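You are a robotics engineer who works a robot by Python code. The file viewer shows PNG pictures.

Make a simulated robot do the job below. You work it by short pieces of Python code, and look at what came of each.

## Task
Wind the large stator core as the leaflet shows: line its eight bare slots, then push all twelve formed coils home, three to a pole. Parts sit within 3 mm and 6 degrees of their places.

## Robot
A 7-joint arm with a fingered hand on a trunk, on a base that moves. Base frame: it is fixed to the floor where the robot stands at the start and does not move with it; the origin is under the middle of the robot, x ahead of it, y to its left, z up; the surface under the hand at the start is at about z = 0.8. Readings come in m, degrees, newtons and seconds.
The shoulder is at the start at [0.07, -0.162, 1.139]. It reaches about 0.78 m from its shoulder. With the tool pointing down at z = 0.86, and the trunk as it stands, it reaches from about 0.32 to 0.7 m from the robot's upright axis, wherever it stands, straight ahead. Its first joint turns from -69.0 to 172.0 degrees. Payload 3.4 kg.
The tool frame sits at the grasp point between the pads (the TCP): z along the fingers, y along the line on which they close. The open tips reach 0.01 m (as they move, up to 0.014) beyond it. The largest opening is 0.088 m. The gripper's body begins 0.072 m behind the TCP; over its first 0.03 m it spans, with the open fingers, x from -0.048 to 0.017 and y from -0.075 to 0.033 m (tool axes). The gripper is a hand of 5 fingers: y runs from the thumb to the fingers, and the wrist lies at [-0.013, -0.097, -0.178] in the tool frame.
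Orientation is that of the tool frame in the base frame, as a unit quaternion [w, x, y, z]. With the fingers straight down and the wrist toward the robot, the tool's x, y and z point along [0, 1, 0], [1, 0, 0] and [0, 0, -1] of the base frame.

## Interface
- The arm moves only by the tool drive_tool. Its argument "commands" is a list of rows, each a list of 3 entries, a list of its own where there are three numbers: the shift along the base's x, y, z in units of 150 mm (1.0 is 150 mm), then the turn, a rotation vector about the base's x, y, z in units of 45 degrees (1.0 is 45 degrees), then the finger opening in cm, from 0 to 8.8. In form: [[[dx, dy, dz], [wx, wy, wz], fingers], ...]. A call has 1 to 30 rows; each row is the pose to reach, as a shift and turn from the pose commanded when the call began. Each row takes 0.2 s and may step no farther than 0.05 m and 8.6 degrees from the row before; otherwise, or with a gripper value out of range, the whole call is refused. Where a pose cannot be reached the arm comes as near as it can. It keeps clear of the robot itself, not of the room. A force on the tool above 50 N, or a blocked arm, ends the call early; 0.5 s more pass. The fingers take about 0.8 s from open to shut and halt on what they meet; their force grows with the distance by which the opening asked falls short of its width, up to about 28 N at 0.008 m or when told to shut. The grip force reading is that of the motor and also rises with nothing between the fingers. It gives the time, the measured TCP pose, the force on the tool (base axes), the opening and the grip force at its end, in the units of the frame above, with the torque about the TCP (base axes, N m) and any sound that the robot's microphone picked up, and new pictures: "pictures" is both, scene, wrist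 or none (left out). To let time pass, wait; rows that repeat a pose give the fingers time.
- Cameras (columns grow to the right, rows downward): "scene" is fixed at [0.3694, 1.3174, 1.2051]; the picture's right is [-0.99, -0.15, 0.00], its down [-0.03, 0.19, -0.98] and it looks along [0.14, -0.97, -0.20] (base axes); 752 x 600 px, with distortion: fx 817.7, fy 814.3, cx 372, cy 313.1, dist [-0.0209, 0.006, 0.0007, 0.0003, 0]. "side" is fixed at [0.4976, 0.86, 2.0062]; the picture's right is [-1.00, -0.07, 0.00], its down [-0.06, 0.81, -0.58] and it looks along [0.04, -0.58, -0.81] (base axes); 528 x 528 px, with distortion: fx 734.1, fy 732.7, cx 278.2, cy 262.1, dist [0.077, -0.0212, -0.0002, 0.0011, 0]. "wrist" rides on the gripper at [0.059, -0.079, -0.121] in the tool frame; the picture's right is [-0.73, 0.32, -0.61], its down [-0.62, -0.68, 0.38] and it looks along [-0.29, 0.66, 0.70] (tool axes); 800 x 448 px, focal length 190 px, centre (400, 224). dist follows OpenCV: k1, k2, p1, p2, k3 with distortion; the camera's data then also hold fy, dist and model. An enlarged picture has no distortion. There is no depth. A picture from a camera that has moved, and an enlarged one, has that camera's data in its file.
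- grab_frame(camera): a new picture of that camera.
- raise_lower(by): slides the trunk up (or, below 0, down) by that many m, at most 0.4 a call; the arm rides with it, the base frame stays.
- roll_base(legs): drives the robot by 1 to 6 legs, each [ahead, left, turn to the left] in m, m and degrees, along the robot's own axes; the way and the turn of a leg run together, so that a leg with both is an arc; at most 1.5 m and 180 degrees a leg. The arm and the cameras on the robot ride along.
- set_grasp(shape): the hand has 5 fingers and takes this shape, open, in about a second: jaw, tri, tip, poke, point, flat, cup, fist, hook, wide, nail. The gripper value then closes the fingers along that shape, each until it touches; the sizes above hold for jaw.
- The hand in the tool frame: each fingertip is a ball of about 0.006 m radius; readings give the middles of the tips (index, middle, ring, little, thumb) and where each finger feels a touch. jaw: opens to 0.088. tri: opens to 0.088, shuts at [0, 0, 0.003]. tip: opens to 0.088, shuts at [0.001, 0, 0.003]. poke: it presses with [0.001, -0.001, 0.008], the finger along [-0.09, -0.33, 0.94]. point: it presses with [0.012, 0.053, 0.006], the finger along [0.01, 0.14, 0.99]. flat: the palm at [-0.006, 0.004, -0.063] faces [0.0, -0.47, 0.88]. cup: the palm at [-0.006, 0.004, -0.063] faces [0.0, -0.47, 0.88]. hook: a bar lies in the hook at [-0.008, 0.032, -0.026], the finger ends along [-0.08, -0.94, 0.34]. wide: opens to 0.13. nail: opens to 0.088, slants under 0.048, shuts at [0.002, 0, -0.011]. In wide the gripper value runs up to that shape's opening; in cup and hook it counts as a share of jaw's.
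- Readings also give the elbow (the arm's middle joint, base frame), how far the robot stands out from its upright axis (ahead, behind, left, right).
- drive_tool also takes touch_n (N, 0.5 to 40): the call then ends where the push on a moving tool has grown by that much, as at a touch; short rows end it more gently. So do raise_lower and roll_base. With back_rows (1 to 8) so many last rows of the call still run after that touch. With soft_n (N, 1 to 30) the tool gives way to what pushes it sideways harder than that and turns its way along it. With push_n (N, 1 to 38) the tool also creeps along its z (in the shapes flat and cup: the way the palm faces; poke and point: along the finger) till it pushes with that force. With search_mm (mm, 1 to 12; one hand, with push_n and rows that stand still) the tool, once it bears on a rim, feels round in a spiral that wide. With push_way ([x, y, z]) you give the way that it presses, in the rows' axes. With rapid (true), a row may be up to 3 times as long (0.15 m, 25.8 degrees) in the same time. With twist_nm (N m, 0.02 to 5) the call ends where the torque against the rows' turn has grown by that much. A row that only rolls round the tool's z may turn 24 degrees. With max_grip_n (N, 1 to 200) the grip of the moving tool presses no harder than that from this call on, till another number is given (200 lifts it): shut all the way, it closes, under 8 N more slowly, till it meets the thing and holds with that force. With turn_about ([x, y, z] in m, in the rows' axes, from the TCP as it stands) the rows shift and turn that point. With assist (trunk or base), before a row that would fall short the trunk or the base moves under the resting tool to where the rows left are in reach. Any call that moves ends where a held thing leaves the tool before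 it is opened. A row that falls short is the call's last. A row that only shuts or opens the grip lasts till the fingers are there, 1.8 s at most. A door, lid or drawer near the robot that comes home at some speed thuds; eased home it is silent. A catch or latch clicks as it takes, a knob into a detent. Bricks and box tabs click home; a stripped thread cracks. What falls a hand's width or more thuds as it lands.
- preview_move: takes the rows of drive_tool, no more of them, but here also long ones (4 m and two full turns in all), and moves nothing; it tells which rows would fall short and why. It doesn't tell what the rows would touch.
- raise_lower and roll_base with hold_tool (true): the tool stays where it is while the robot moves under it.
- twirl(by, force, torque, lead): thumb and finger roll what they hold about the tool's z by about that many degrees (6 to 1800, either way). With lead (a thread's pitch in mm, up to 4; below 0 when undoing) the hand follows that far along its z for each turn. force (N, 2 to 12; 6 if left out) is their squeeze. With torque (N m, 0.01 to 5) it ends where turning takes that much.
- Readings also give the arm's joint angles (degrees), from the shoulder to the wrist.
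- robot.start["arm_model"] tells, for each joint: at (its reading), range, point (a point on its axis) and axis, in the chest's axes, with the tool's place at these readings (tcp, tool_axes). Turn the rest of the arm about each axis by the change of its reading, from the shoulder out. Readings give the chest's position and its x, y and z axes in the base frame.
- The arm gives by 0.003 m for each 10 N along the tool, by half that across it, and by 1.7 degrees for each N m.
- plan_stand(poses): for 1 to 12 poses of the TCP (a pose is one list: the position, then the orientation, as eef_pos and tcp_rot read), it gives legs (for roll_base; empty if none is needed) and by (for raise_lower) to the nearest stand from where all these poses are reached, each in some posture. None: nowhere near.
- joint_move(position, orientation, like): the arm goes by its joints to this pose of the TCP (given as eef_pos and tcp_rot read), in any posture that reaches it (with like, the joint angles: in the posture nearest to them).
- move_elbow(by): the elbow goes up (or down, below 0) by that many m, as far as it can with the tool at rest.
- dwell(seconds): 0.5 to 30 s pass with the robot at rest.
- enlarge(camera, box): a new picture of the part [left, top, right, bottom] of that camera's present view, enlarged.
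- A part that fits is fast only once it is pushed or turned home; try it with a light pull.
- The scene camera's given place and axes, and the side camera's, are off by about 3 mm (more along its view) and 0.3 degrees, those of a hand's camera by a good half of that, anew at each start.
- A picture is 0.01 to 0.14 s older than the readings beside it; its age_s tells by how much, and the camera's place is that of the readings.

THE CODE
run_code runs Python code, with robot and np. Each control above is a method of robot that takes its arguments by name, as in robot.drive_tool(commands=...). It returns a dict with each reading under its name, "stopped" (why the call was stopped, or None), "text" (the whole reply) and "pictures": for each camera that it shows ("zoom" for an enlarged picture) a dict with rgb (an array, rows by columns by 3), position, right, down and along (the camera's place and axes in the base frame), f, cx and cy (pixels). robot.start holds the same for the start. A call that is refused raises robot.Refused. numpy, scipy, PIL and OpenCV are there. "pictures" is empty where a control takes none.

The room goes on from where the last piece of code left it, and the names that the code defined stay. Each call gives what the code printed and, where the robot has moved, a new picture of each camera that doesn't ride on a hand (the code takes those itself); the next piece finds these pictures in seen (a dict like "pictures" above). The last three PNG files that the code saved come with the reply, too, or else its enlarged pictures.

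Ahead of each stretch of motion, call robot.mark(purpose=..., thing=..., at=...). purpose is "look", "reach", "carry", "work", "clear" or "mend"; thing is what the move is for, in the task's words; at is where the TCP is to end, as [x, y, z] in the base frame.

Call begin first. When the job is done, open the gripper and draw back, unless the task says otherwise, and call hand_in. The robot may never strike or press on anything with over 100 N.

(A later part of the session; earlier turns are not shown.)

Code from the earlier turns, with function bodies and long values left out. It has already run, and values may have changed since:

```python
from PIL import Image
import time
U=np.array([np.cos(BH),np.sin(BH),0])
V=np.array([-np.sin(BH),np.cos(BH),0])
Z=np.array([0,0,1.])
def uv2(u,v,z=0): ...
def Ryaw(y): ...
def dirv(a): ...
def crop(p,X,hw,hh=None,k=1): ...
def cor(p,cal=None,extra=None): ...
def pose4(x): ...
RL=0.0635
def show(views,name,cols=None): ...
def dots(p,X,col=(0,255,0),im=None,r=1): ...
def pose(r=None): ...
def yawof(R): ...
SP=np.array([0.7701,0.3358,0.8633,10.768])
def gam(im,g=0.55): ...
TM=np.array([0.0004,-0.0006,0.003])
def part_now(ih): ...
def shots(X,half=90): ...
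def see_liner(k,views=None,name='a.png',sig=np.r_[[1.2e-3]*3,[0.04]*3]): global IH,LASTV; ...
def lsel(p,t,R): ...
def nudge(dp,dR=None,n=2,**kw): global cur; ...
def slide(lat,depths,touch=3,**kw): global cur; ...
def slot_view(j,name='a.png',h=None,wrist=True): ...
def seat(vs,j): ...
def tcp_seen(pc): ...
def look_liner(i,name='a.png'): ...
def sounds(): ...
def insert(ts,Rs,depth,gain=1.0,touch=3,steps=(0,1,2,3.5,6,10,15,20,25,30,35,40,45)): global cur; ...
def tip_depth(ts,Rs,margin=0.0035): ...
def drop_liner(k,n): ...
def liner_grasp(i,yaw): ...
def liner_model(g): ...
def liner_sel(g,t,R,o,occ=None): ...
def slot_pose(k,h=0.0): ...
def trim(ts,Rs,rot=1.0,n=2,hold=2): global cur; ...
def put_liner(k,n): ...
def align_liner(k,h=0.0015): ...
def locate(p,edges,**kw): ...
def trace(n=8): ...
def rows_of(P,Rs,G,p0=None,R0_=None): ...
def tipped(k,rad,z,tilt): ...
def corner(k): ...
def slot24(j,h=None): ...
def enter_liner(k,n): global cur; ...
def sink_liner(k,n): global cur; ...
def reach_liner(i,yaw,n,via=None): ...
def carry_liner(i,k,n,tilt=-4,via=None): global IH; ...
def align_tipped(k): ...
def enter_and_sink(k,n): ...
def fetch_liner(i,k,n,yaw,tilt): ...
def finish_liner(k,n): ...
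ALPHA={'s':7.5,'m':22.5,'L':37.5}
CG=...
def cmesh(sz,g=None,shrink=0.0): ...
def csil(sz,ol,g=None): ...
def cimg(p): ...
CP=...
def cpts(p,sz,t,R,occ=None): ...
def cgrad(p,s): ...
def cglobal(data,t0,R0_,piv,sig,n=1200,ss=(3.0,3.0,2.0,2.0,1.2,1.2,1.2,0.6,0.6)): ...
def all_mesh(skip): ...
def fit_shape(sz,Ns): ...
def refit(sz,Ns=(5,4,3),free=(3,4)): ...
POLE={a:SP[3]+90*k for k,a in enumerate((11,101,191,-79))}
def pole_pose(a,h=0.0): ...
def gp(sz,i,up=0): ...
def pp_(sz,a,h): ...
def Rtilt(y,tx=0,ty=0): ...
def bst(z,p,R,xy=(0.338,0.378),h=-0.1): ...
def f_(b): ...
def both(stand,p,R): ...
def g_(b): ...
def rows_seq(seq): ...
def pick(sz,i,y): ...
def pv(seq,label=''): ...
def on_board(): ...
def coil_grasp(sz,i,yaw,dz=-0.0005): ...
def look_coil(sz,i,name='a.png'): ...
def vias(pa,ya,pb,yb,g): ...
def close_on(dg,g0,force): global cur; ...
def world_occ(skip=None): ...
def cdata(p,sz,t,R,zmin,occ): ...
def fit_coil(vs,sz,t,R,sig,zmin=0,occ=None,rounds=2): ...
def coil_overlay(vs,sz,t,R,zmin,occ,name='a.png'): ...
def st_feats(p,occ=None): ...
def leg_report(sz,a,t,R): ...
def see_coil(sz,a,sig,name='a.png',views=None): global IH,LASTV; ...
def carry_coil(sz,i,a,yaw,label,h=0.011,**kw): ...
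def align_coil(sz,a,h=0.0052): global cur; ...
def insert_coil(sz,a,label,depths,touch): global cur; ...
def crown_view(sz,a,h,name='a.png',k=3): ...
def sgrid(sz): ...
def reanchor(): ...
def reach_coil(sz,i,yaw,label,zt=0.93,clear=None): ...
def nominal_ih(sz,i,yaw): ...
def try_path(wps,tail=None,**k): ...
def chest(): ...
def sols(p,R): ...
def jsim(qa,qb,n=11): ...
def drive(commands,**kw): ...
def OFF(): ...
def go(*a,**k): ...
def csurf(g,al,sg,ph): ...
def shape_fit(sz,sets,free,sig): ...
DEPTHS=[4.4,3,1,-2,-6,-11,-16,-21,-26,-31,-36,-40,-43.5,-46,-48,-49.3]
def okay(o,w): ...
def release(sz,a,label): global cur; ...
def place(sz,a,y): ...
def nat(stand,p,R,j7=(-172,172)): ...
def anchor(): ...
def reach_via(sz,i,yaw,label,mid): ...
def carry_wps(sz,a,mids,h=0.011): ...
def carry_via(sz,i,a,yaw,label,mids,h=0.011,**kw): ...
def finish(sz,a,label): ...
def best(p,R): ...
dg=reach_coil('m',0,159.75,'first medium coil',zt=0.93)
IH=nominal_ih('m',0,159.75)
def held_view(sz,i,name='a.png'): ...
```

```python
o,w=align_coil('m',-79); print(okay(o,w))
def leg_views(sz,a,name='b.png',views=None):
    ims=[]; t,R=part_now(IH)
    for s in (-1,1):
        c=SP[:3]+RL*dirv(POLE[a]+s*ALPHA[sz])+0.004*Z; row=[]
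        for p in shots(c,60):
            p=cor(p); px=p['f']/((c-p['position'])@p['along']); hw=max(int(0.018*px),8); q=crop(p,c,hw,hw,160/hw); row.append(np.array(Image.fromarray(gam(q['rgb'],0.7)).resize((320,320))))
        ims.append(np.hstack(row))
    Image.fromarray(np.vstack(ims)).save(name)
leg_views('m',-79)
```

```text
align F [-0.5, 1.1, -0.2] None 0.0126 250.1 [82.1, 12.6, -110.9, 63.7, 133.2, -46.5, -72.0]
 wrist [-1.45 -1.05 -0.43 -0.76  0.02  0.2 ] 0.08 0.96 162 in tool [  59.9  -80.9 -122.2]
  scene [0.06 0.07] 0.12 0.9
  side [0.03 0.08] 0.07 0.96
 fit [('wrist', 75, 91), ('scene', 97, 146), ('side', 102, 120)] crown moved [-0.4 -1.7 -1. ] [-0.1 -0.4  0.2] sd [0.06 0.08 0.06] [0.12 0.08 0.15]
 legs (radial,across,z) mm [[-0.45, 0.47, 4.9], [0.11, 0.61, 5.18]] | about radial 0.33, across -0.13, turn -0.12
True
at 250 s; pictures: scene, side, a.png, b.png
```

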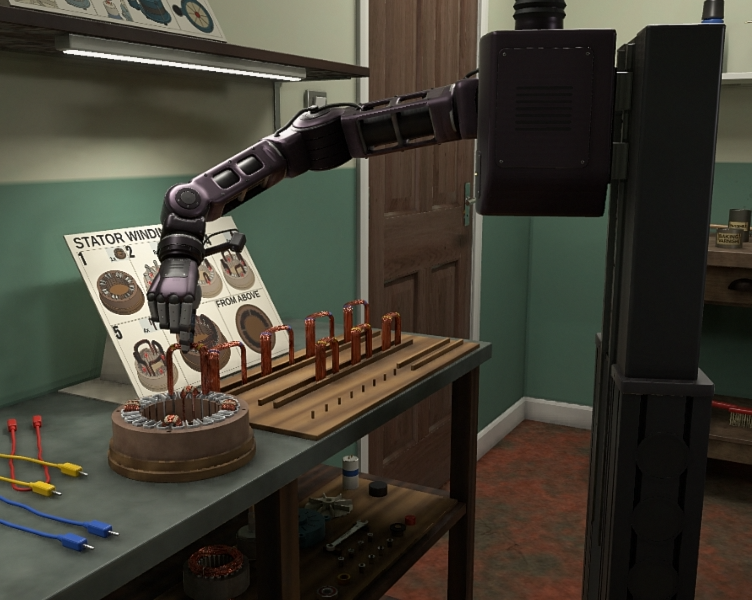

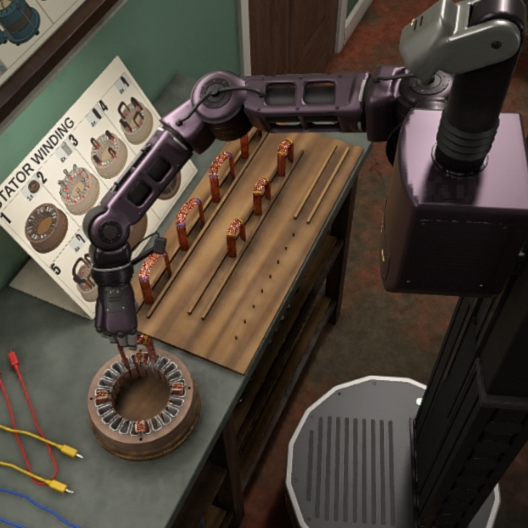

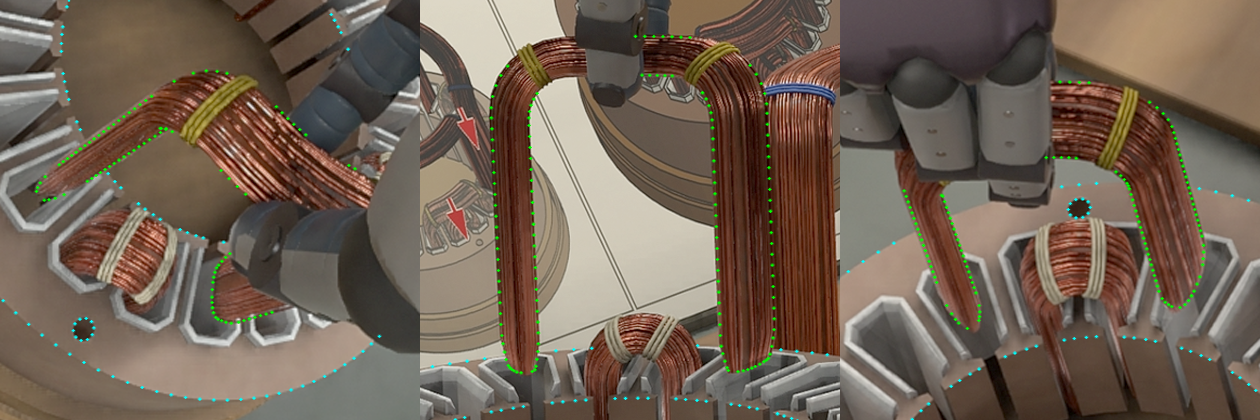

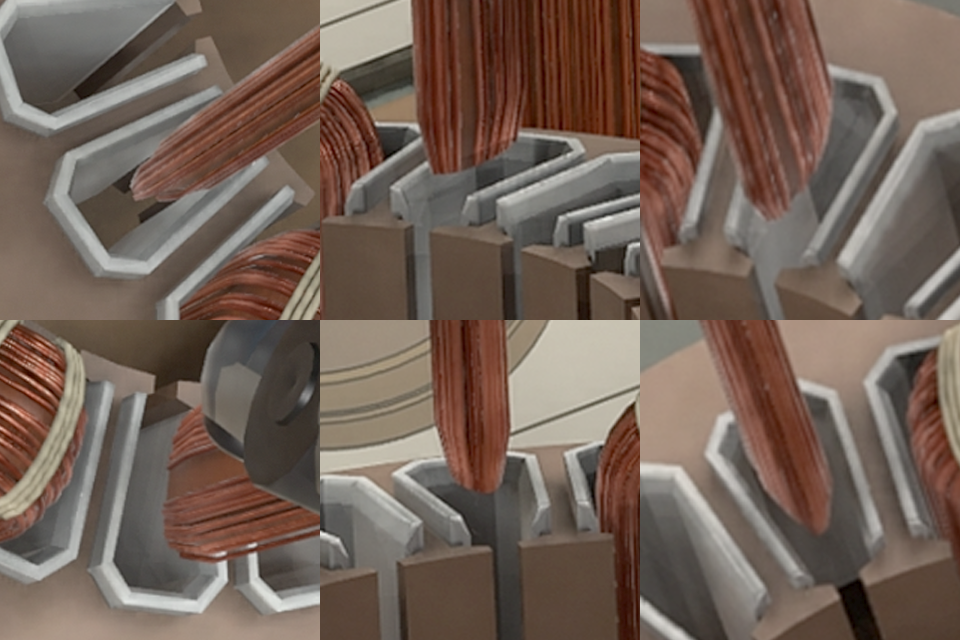

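```python
def push_rel(sz,a,label):
    insert_coil(sz,a,label,DEPTHS,5)
    h=part_now(IH)[0][2]-SP[2]; print('h',h)
    if h<-0.045: release(sz,a,label); return True
    return False
push_rel('m',-79,'first medium coil')
```

```text
insert: legs at about -48.0 F [-1.1, -0.1, 1.0] | None w 0.0137 t 253.9 []
h -0.048052151638271146
open [-0.2, 1.3, -0.7] 0.0298 [] None
 wrist [-0.85 -1.53  0.23 -0.39 -0.02 -0.73] 0.14 0.67 45 in tool [  59.6  -80.  -122.3]
  scene [-0.02  0.04] 0.15 0.85
  side [0.04 0.08] 0.08 0.97
at 255 s; pictures: scene, side, b.png
```

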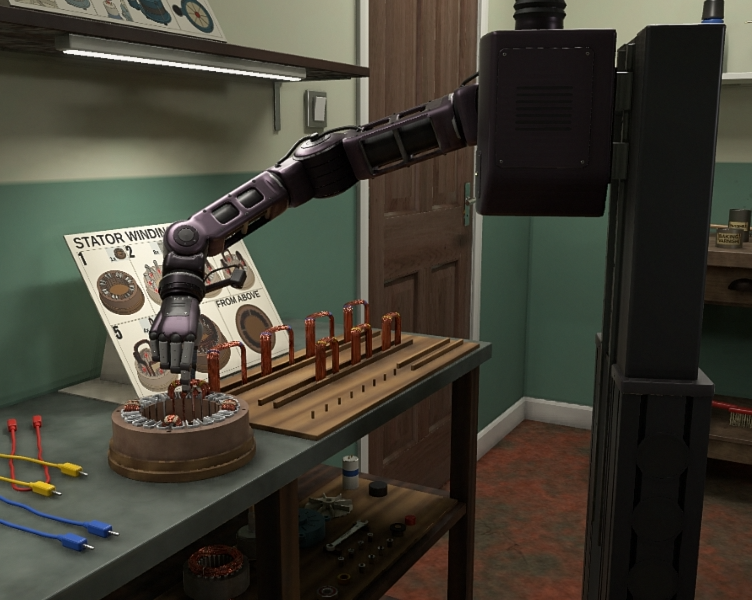

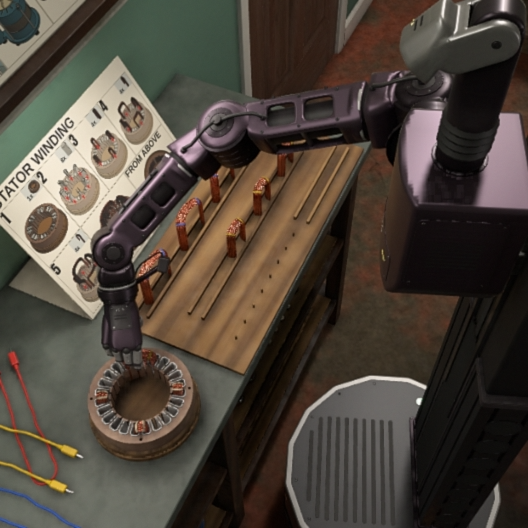

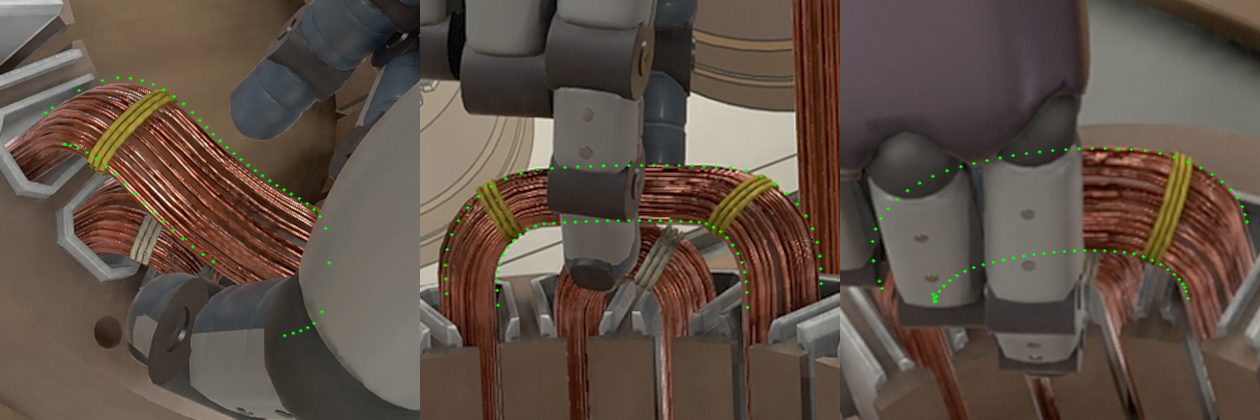

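```python
dg=reach_coil('m',1,159.75,'second medium coil',zt=0.925)
```

```text
rows 15 stop None err mm [ 0.9 -1.9 -0.3] deg [ 0.19  0.13 -0.21] F [-0.7, 0.1, -0.2] w 0.0345 ff 0.0 t 258.6
 wrist [ 0.95 -1.15  1.6  -0.27 -0.51 -0.16] inliers 94 of 113 seen-read [-1.9  1.2 -0. ]
to go (tool axes) [-1.06 -0.73 -0.37] [83.1, 45.4, -123.2, 83.9, 121.8, -74.5, -134.7]
at 259 s; pictures: scene, side, a.png
```

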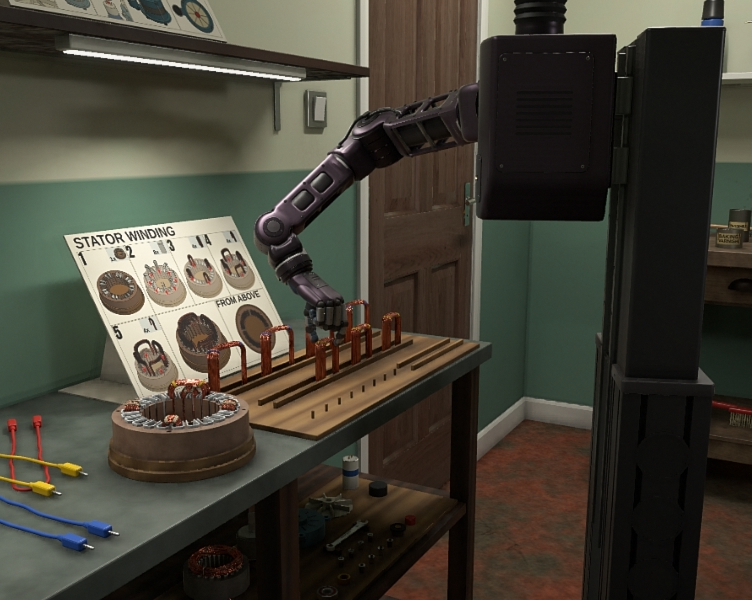

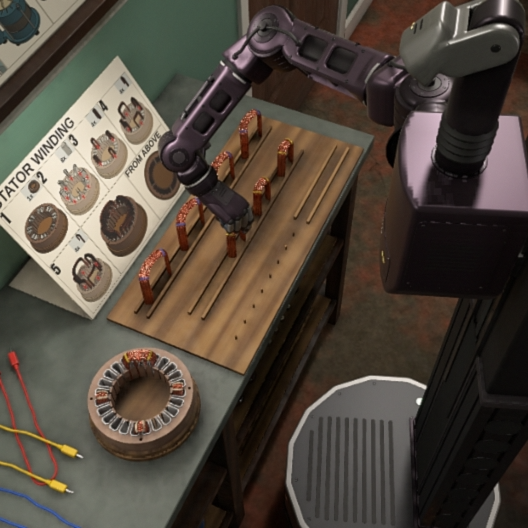

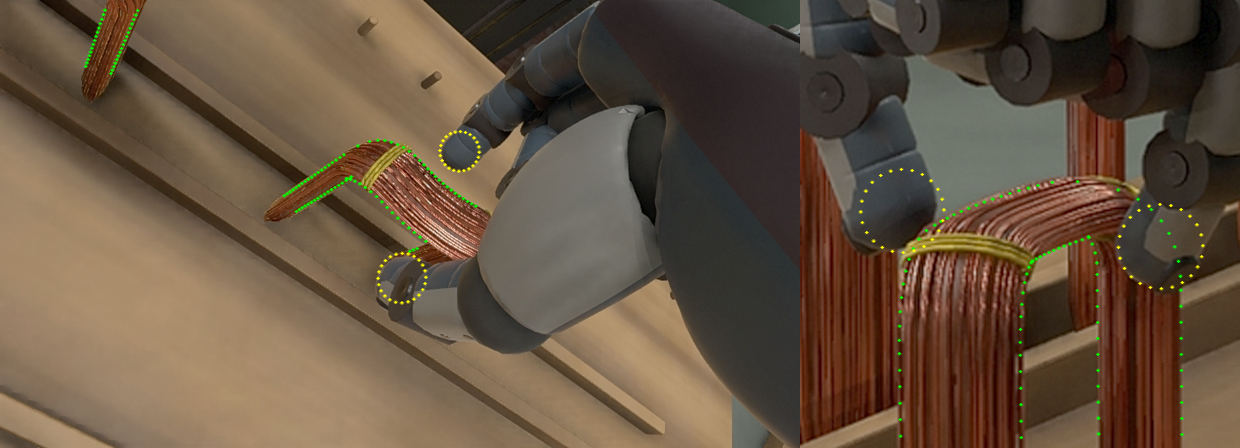

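```python
TM[1]=-0.0021; dg=dg+Ryaw(159.75)@np.array([0,0.0015,0])
close_on(dg,2.6,9); IH=nominal_ih('m',1,159.75); time.sleep(0.4); held_view('m',1)
for mids in ([(0.60,0.37,85)],[(0.61,0.38,100)]):
    wps,ph,Rh=carry_wps('m',191,mids); print(mids,try_path(wps,(ph,Rh)))
print(ph@U,ph@V,best(ph,Rh))
```

```text
grip w 0.0153 ff 9.2 F [1.1, 0.2, 0.3] [[-0.0002, 0.0127, 0.0037], [0.0004, -0.0119, 0.002]] [[0.0, 0.0089, 0.0031], None, None, None, [0.0004, -0.009, 0.0019]]
[(0.6, 0.37, 85)] (24, 'every row is in reach')
[(0.61, 0.38, 100)] (24, 'every row is in reach')
0.5578831961602037 0.5455769579691155 [(18.3, [98, -4, -129, 105, 46, -62, 121]), (18.3, [98, -4, -129, 105, -134, 62, -59])]
at 261 s; pictures: scene, side, a.png
```

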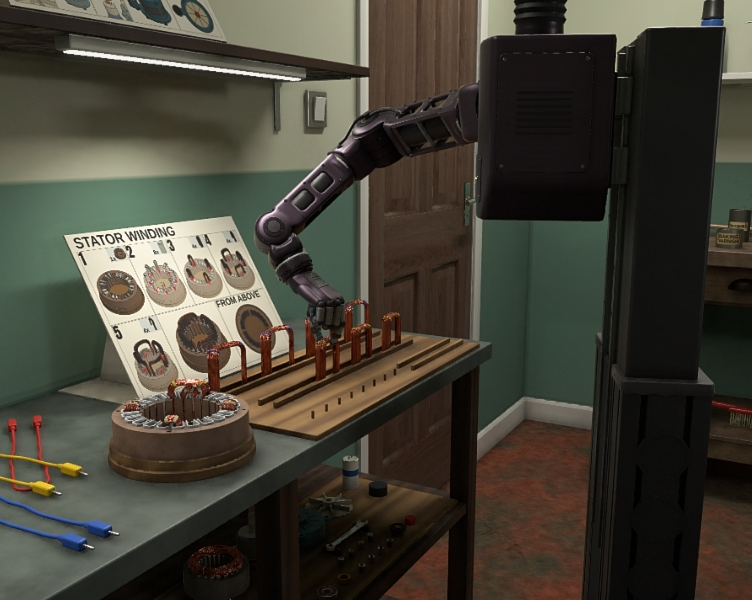

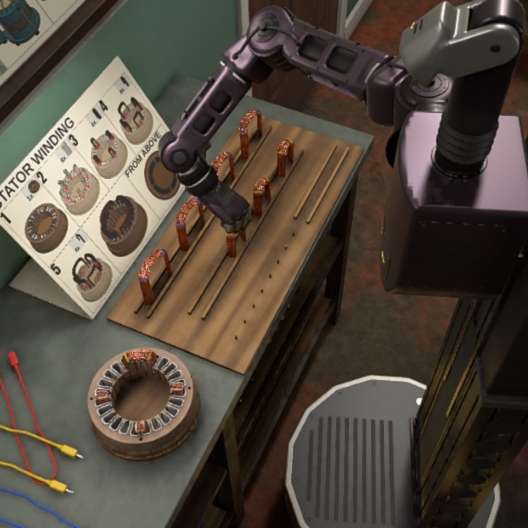

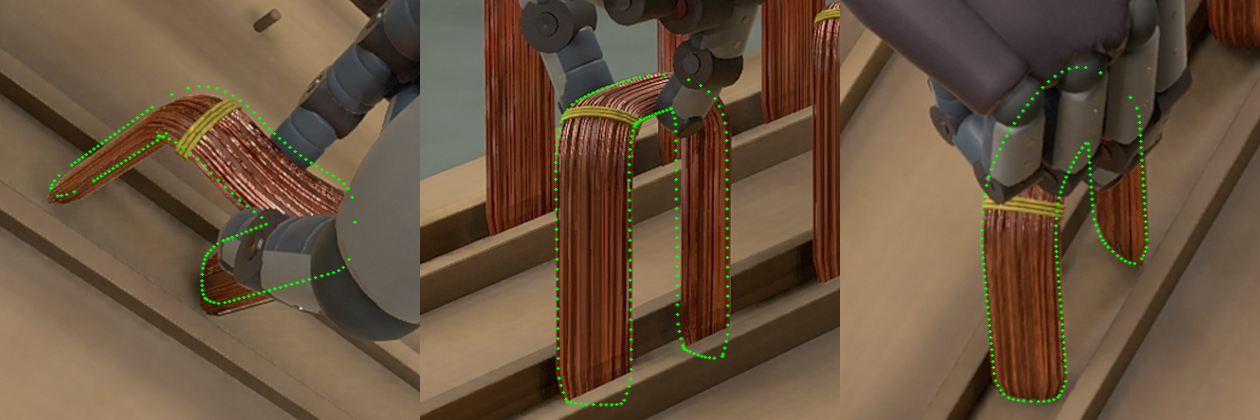

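```python
carry_via('m',1,191,11,'second medium coil',[(0.595,0.37,85)])
o,w=see_coil('m',191,np.r_[[1.5e-3]*3,0.05,0.05,0.1])
```

```text
rows 27 stop None err mm [ 2.7 -1.3 -0. ] deg [ 0.2   0.43 -0.11] F [0.3, 0.0, -0.6] w 0.0163 ff 8.6 t 266.1
[86.7, 4.0, -114.7, 105.2, 41.1, -73.5, 107.0] [[-0.0002, 0.0127, 0.0037], [-0.0073, -0.0018, -0.0492], [-0.0001, -0.0123, 0.0023]]
 wrist [-0.79  0.4  -0.28 -0.07 -0.16  0.07] 0.07 0.93 168 in tool [  58.5  -81.6 -122. ]
  scene [-0.03  0.01] 0.1 0.89
  side [-0.04  0.  ] 0.12 0.99
 fit [('wrist', 82, 94), ('scene', 48, 80), ('side', 69, 102)] crown moved [ 0.7 -0.  -0.8] [-0.5  1.5 -0.4] sd [0.06 0.11 0.08] [0.12 0.08 0.07]
 legs (radial,across,z) mm [[-1.64, 1.31, 10.1], [0.18, 1.91, 10.04]] | about radial -0.08, across -1.97, turn -0.52
at 266 s; pictures: scene, side, a.png
```

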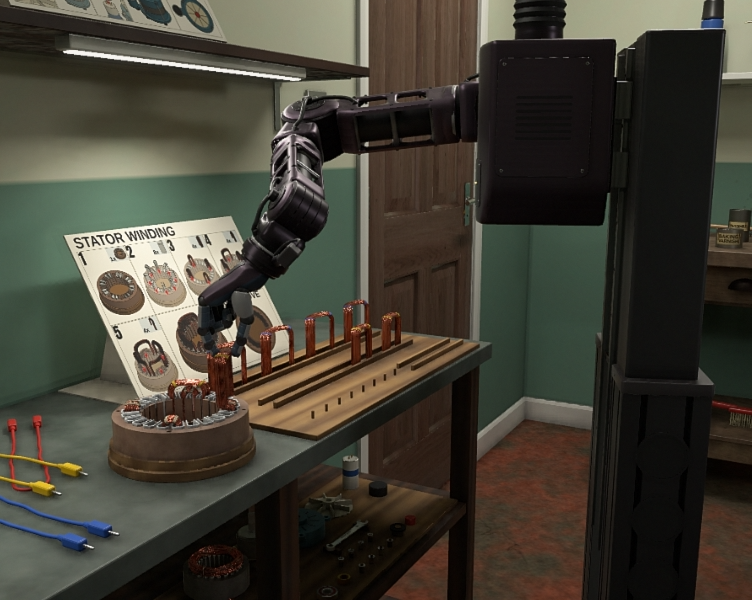

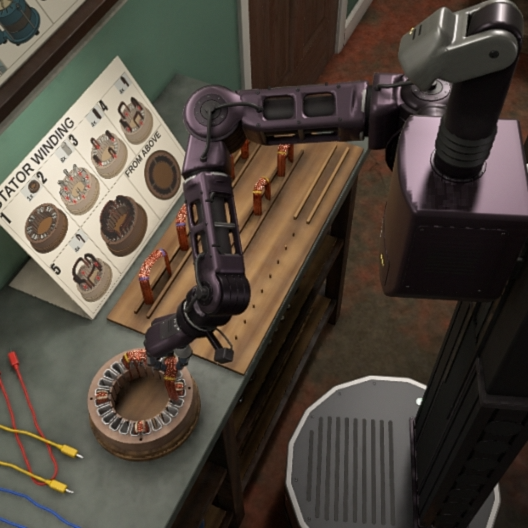

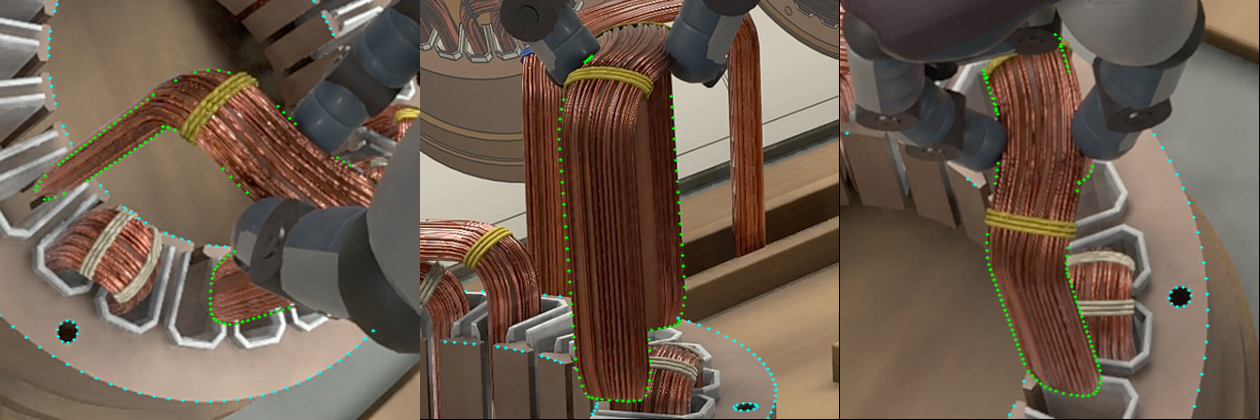

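```python
finish('m',191,'second medium coil')
```

```text
align F [-0.4, 0.4, -0.9] None 0.0163 267.3 [85.6, 3.6, -115.7, 106.4, 37.4, -74.9, 109.2]
 wrist [ 0.3  -0.92  0.31 -0.69 -0.69  0.01] 0.05 0.97 155 in tool [  58.4  -80.  -122.7]
  scene [0.02 0.07] 0.09 0.93
  side [0.06 0.1 ] 0.08 0.95
 fit [('wrist', 69, 93), ('scene', 46, 74), ('side', 48, 91)] crown moved [1.5 0.3 1. ] [0.4 0.1 0. ] sd [0.07 0.12 0.09] [0.14 0.09 0.09]
 legs (radial,across,z) mm [[0.97, -0.62, 5.91], [0.27, -1.13, 5.46]] | about radial -0.53, across 0.09, turn -0.03
insert: legs at about -47.8 F [-0.1, -0.4, 0.5] | None w 0.0163 t 270.8 []
h -0.047827356068916194
open [-0.8, -0.7, -0.8] 0.027 [] None
 wrist [-0.31  0.52 -0.79 -0.42  0.05  0.52] 0.1 0.87 47 in tool [  58.2  -81.9 -122.6]
  scene [-0.01  0.03] 0.08 0.91
  side [0.04 0.08] 0.08 0.92
at 272 s; pictures: scene, side, a.png, b.png
```

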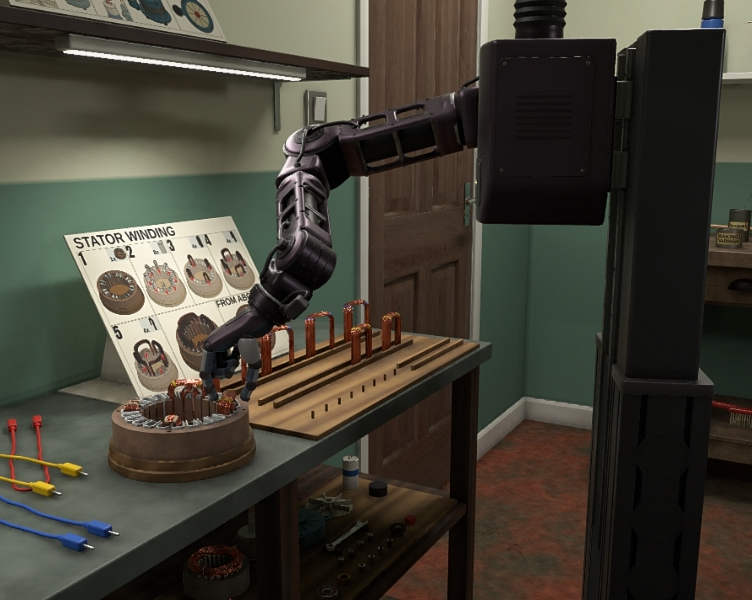

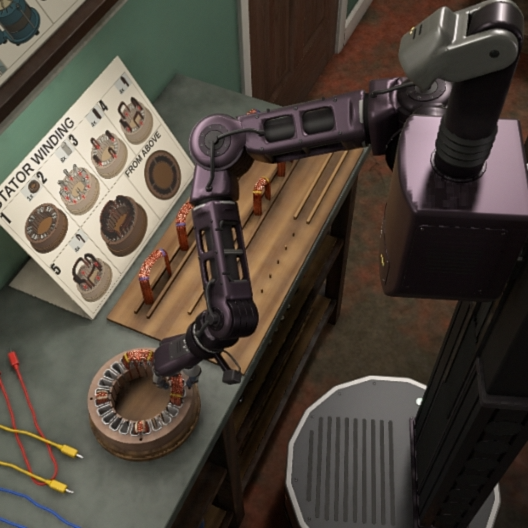

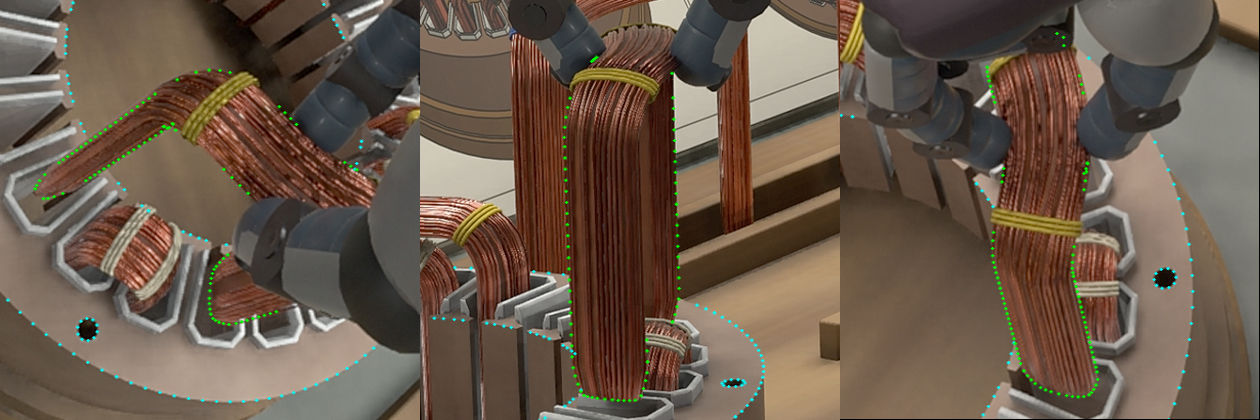

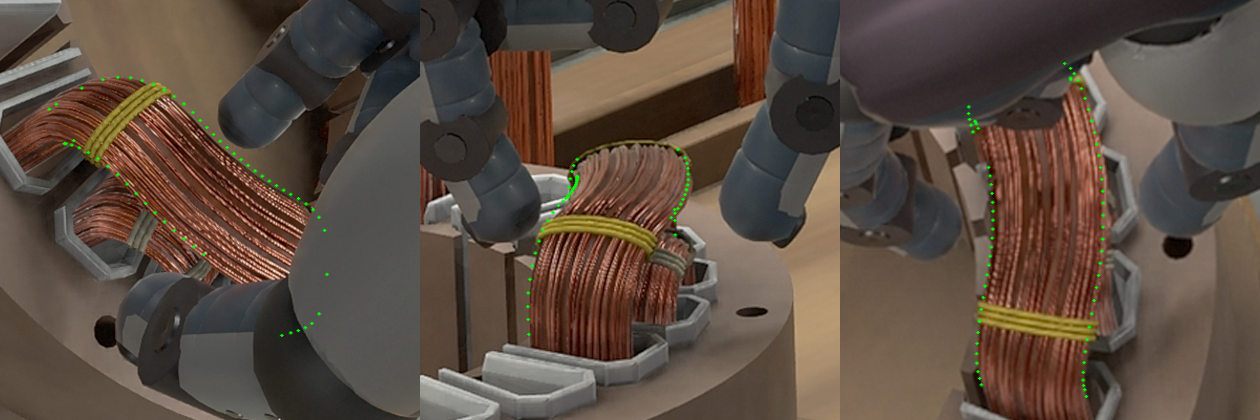

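```python
TM[1]=-0.0012
p0,R0_=pose(); pg,Rg=coil_grasp('m',2,-20.25)
mid=[(np.r_[p0[:2],0.922],R0_,3.0),(uv2(0.615,0.3,0.922),Ryaw(0),3.2),(uv2(pg@U,pg@V+0.005,0.92),Ryaw(-20.25),3.6)]
r_=try_path(mid+[(pg+0.018*Z,Rg,3.6)],(pg,Rg)); print(r_)
if r_[1].startswith('every'): dg=reach_via('m',2,-20.25,'third medium coil',mid)
```

```text
(17, 'every row is in reach')
rows 18 stop None err mm [ 1.   1.4 -0.1] deg [ 0.13 -0.19  0.3 ] F [-0.5, 0.0, -0.2] w 0.0314 ff 0.0 t 276.7
 wrist [-0.31 -0.01  1.18 -0.51  0.33  0.31] inliers 167 of 223 seen-read [ 0.7 -0.3 -1. ]
to go (tool axes) [-1.59 -1.19 -1.15] [75.2, 85.7, -125.8, 126.8, 5.6, -52.1, 104.4]
at 277 s; pictures: scene, side, a.png
```

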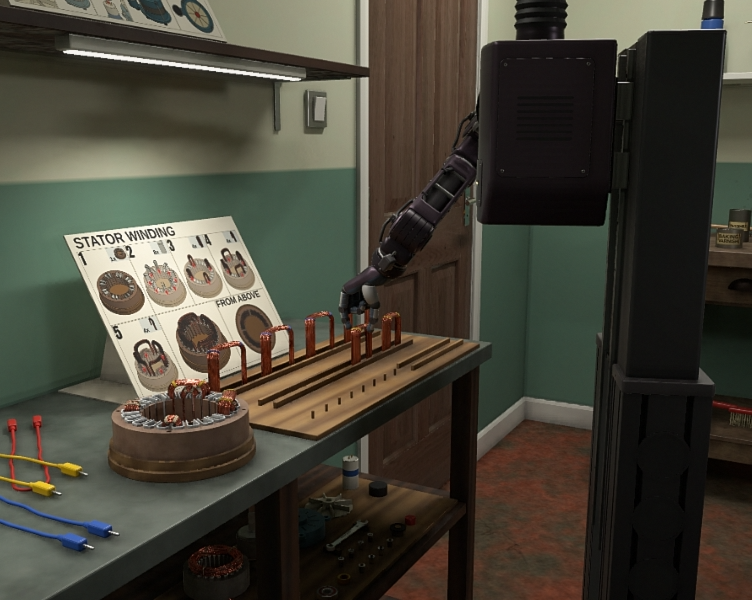

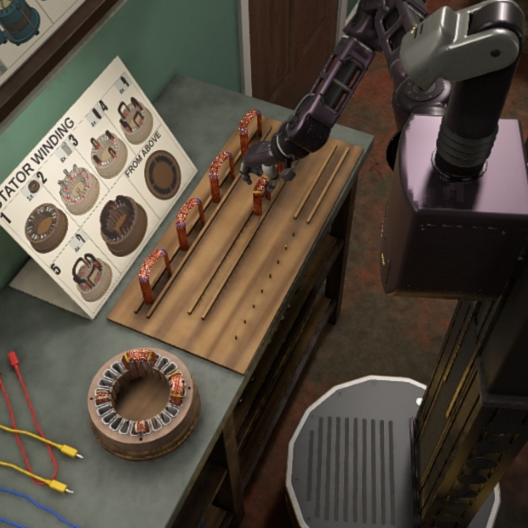

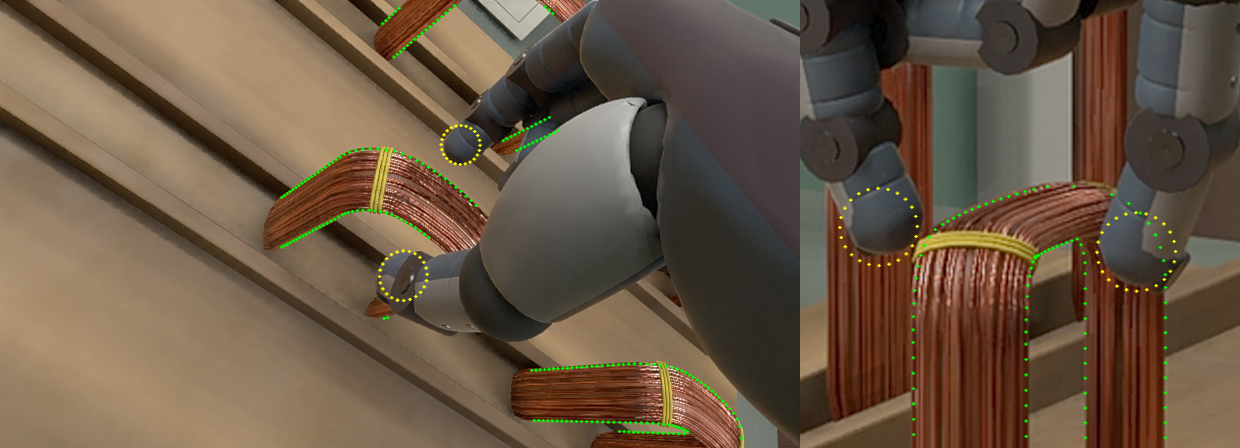

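```python
dg[2]*=0.4
close_on(dg,2.6,9); IH=nominal_ih('m',2,-20.25); time.sleep(0.4); held_view('m',2)
for mids in ([],[(0.64,0.25,-8)],[(0.65,0.22,0)],[(0.66,0.2,0)]):
    wps,ph,Rh=carry_wps('m',11,mids); print(mids,try_path(wps,(ph,Rh)))
print(ph@U,ph@V,best(ph,Rh))
```

```text
grip w 0.0163 ff 9.1 F [-0.5, -0.2, -0.2] [[-0.0004, 0.011, 0.003], [0.0005, -0.014, 0.0023]] [[0.0, 0.0084, 0.0031], None, None, None, [0.0011, -0.0107, 0.002]]
[] (20, 'every row is in reach')
[(0.64, 0.25, -8)] (20, 'every row is in reach')
[(0.65, 0.22, 0)] (20, 'every row is in reach')
[(0.66, 0.2, 0)] (20, 'every row is in reach')
0.66629043726714 0.6099912815973468 [(21.1, [82, -2, -107, 70, 49, -59, 80]), (21.1, [82, -2, -107, 70, -131, 59, -100])]
at 278 s; pictures: scene, side, a.png
```

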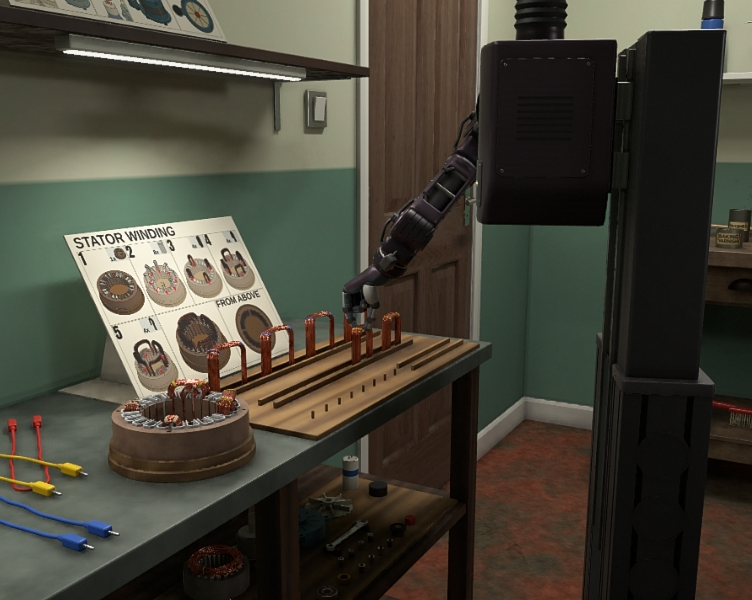

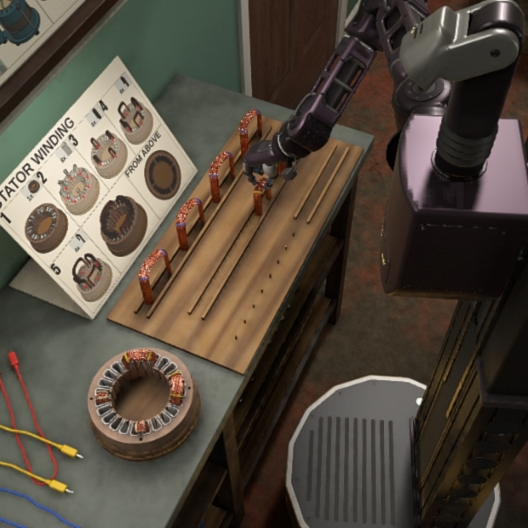

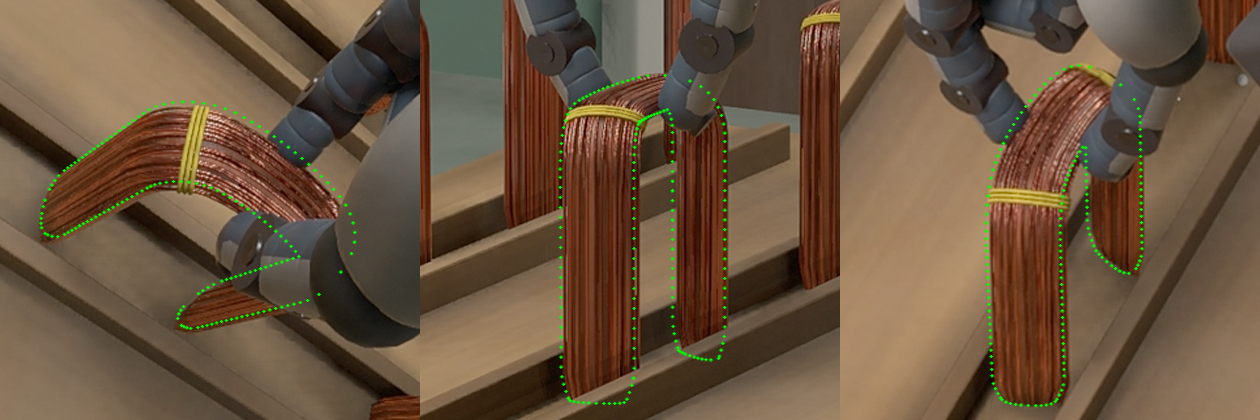

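```python
carry_via('m',2,11,11,'third medium coil',[(0.645,0.25,-6)])
o,w=see_coil('m',11,np.r_[[1.5e-3]*3,0.05,0.05,0.1])
```

```text
rows 23 stop None err mm [ 0.2 -0.3 -0.1] deg [-0.25  0.06 -0.02] F [-0.3, -0.5, -0.8] w 0.0165 ff 9.3 t 284.1
[78.9, -1.4, -102.4, 70.2, 45.9, -62.2, 77.1] [[0.0002, 0.0114, 0.0027], [-0.0066, -0.0016, -0.0488], [0.0003, -0.0145, 0.0026]]
 wrist [-0.36 -0.4  -0.12  0.44 -0.07 -0.47] 0.07 0.97 105 in tool [  58.6  -80.8 -122.4]
  scene [-0.01  0.14] 0.08 0.82
  side [0.04 0.11] 0.1 0.89
 fit [('wrist', 99, 108), ('scene', 60, 87), ('side', 74, 102)] crown moved [-0.2  1.4  0.1] [-0.6  0.9 -1.1] sd [0.07 0.1  0.08] [0.12 0.09 0.07]
 legs (radial,across,z) mm [[-1.62, -0.35, 11.4], [-0.53, 0.52, 10.8]] | about radial -0.70, across 1.08, turn -1.12
at 284 s; pictures: scene, side, a.png
```

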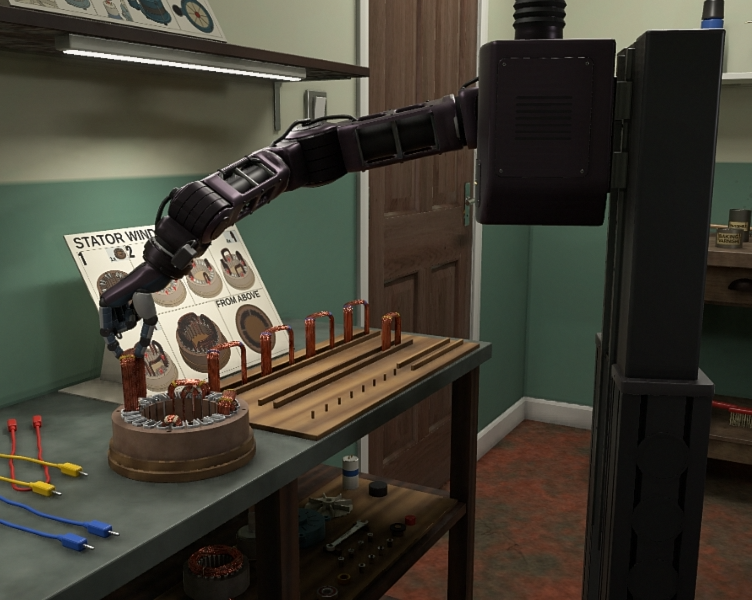

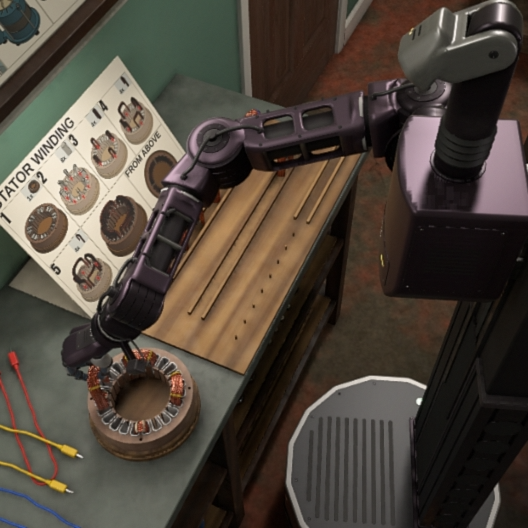

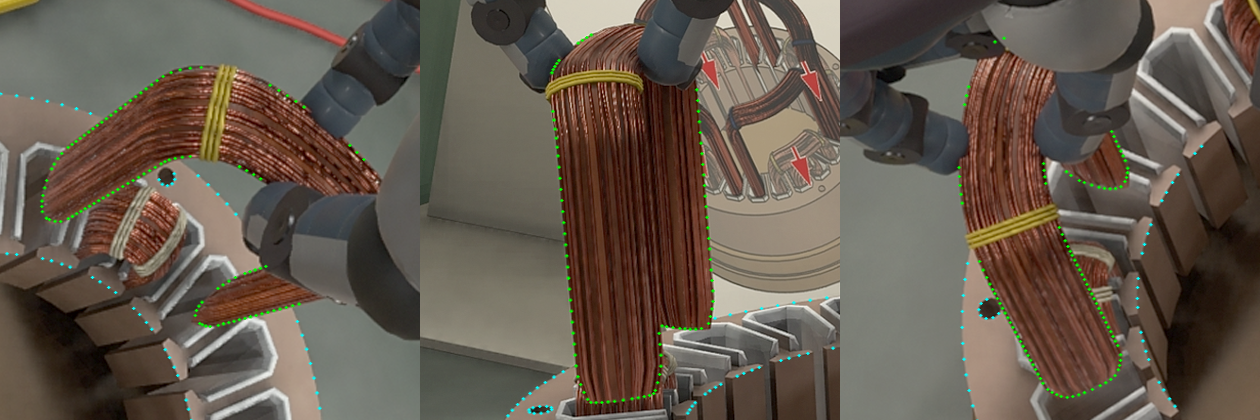

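```python
finish('m',11,'third medium coil')
```

```text
align F [0.2, 0.3, -1.5] None 0.0165 285.1 [78.2, -0.4, -102.6, 71.1, 44.5, -60.4, 77.2]
 wrist [-0.6   0.46 -0.24  0.12  0.18 -0.34] 0.07 0.99 109 in tool [  58.3  -81.6 -122. ]
  scene [-0.01  0.08] 0.09 0.89
  side [0.01 0.07] 0.11 0.87
 fit [('wrist', 94, 107), ('scene', 68, 87), ('side', 72, 104)] crown moved [-0.7 -0.4 -0.4] [0.1 0.  0.1] sd [0.07 0.09 0.06] [0.1  0.09 0.07]
 legs (radial,across,z) mm [[-0.95, 0.2, 6.16], [-0.64, 0.85, 6.18]] | about radial 0.03, across 0.48, turn 0.13
insert: legs at about -48.9 F [0.2, 1.3, 2.0] | None w 0.0156 t 288.7 []
h -0.04889771572393731
open [0.3, -0.3, -0.3] 0.0307 [] None
 wrist [ 0.06  0.59 -1.14  0.02 -0.27  0.01] 0.1 1.0 35 in tool [  58.  -82. -123.]
  scene [-0.01  0.05] 0.09 0.89
  side [0.01 0.04] 0.12 0.87
at 290 s; pictures: scene, side, a.png, b.png
```

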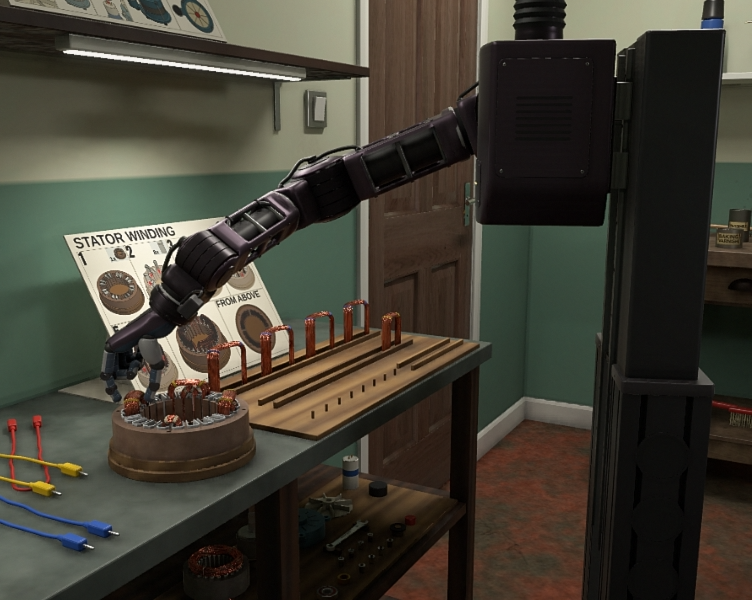

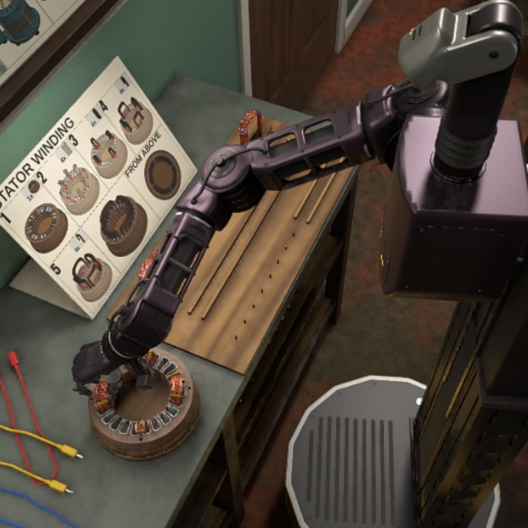

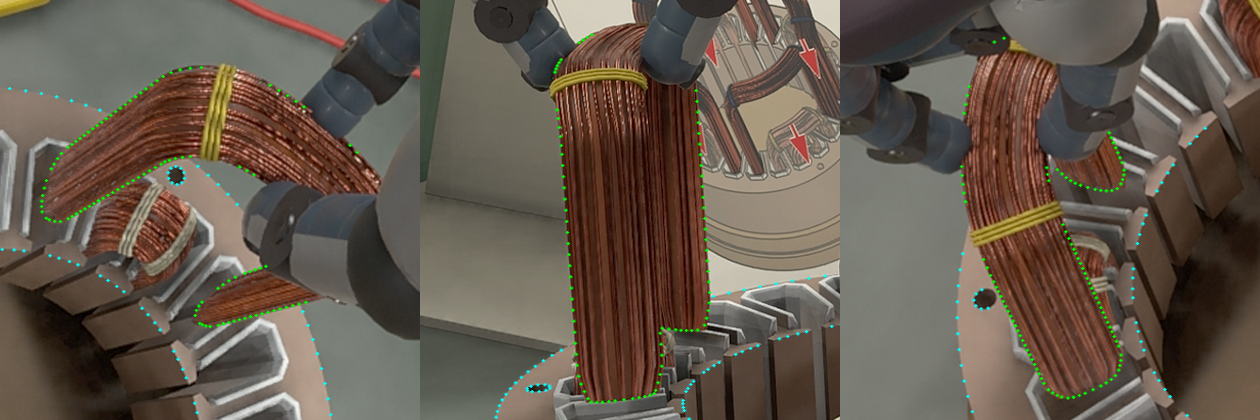

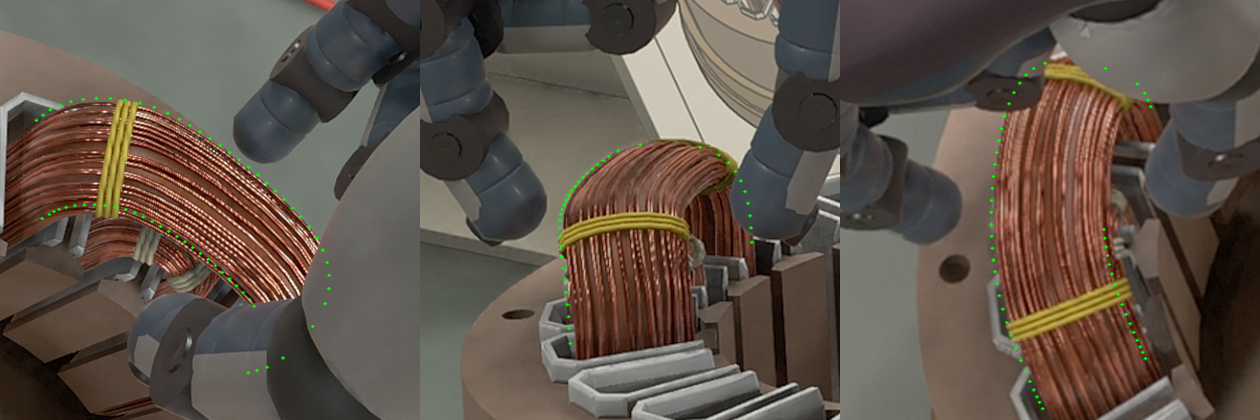

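```python
p0,R0_=pose(); pg,Rg=coil_grasp('m',3,-20.25)
mid=[(np.r_[p0[:2],0.925],R0_,3.0),(uv2(0.635,0.25,0.925),Ryaw(-4),3.2),(uv2(pg@U,pg@V+0.005,0.92),Ryaw(-20.25),3.6)]
r_=try_path(mid+[(pg+0.018*Z,Rg,3.6)],(pg,Rg)); print(r_)
if r_[1].startswith('every'): dg=reach_via('m',3,-20.25,'fourth medium coil',mid)
```

```text
(22, 'every row is in reach')
rows 22 stop None err mm [ 1.6 -0.9  0. ] deg [-0.47 -0.33  0.14] F [0.4, 0.3, -0.2] w 0.0312 ff 0.1 t 295.3
 wrist [-0.54  0.89 -0.04 -0.15  0.35  0.37] inliers 112 of 131 seen-read [-0.8  0.2 -0.7]
to go (tool axes) [ 0.38 -1.03 -0.62] [59.1, 100.9, -111.0, 114.3, 4.0, -26.7, 98.1]
at 295 s; pictures: scene, side, a.png
```

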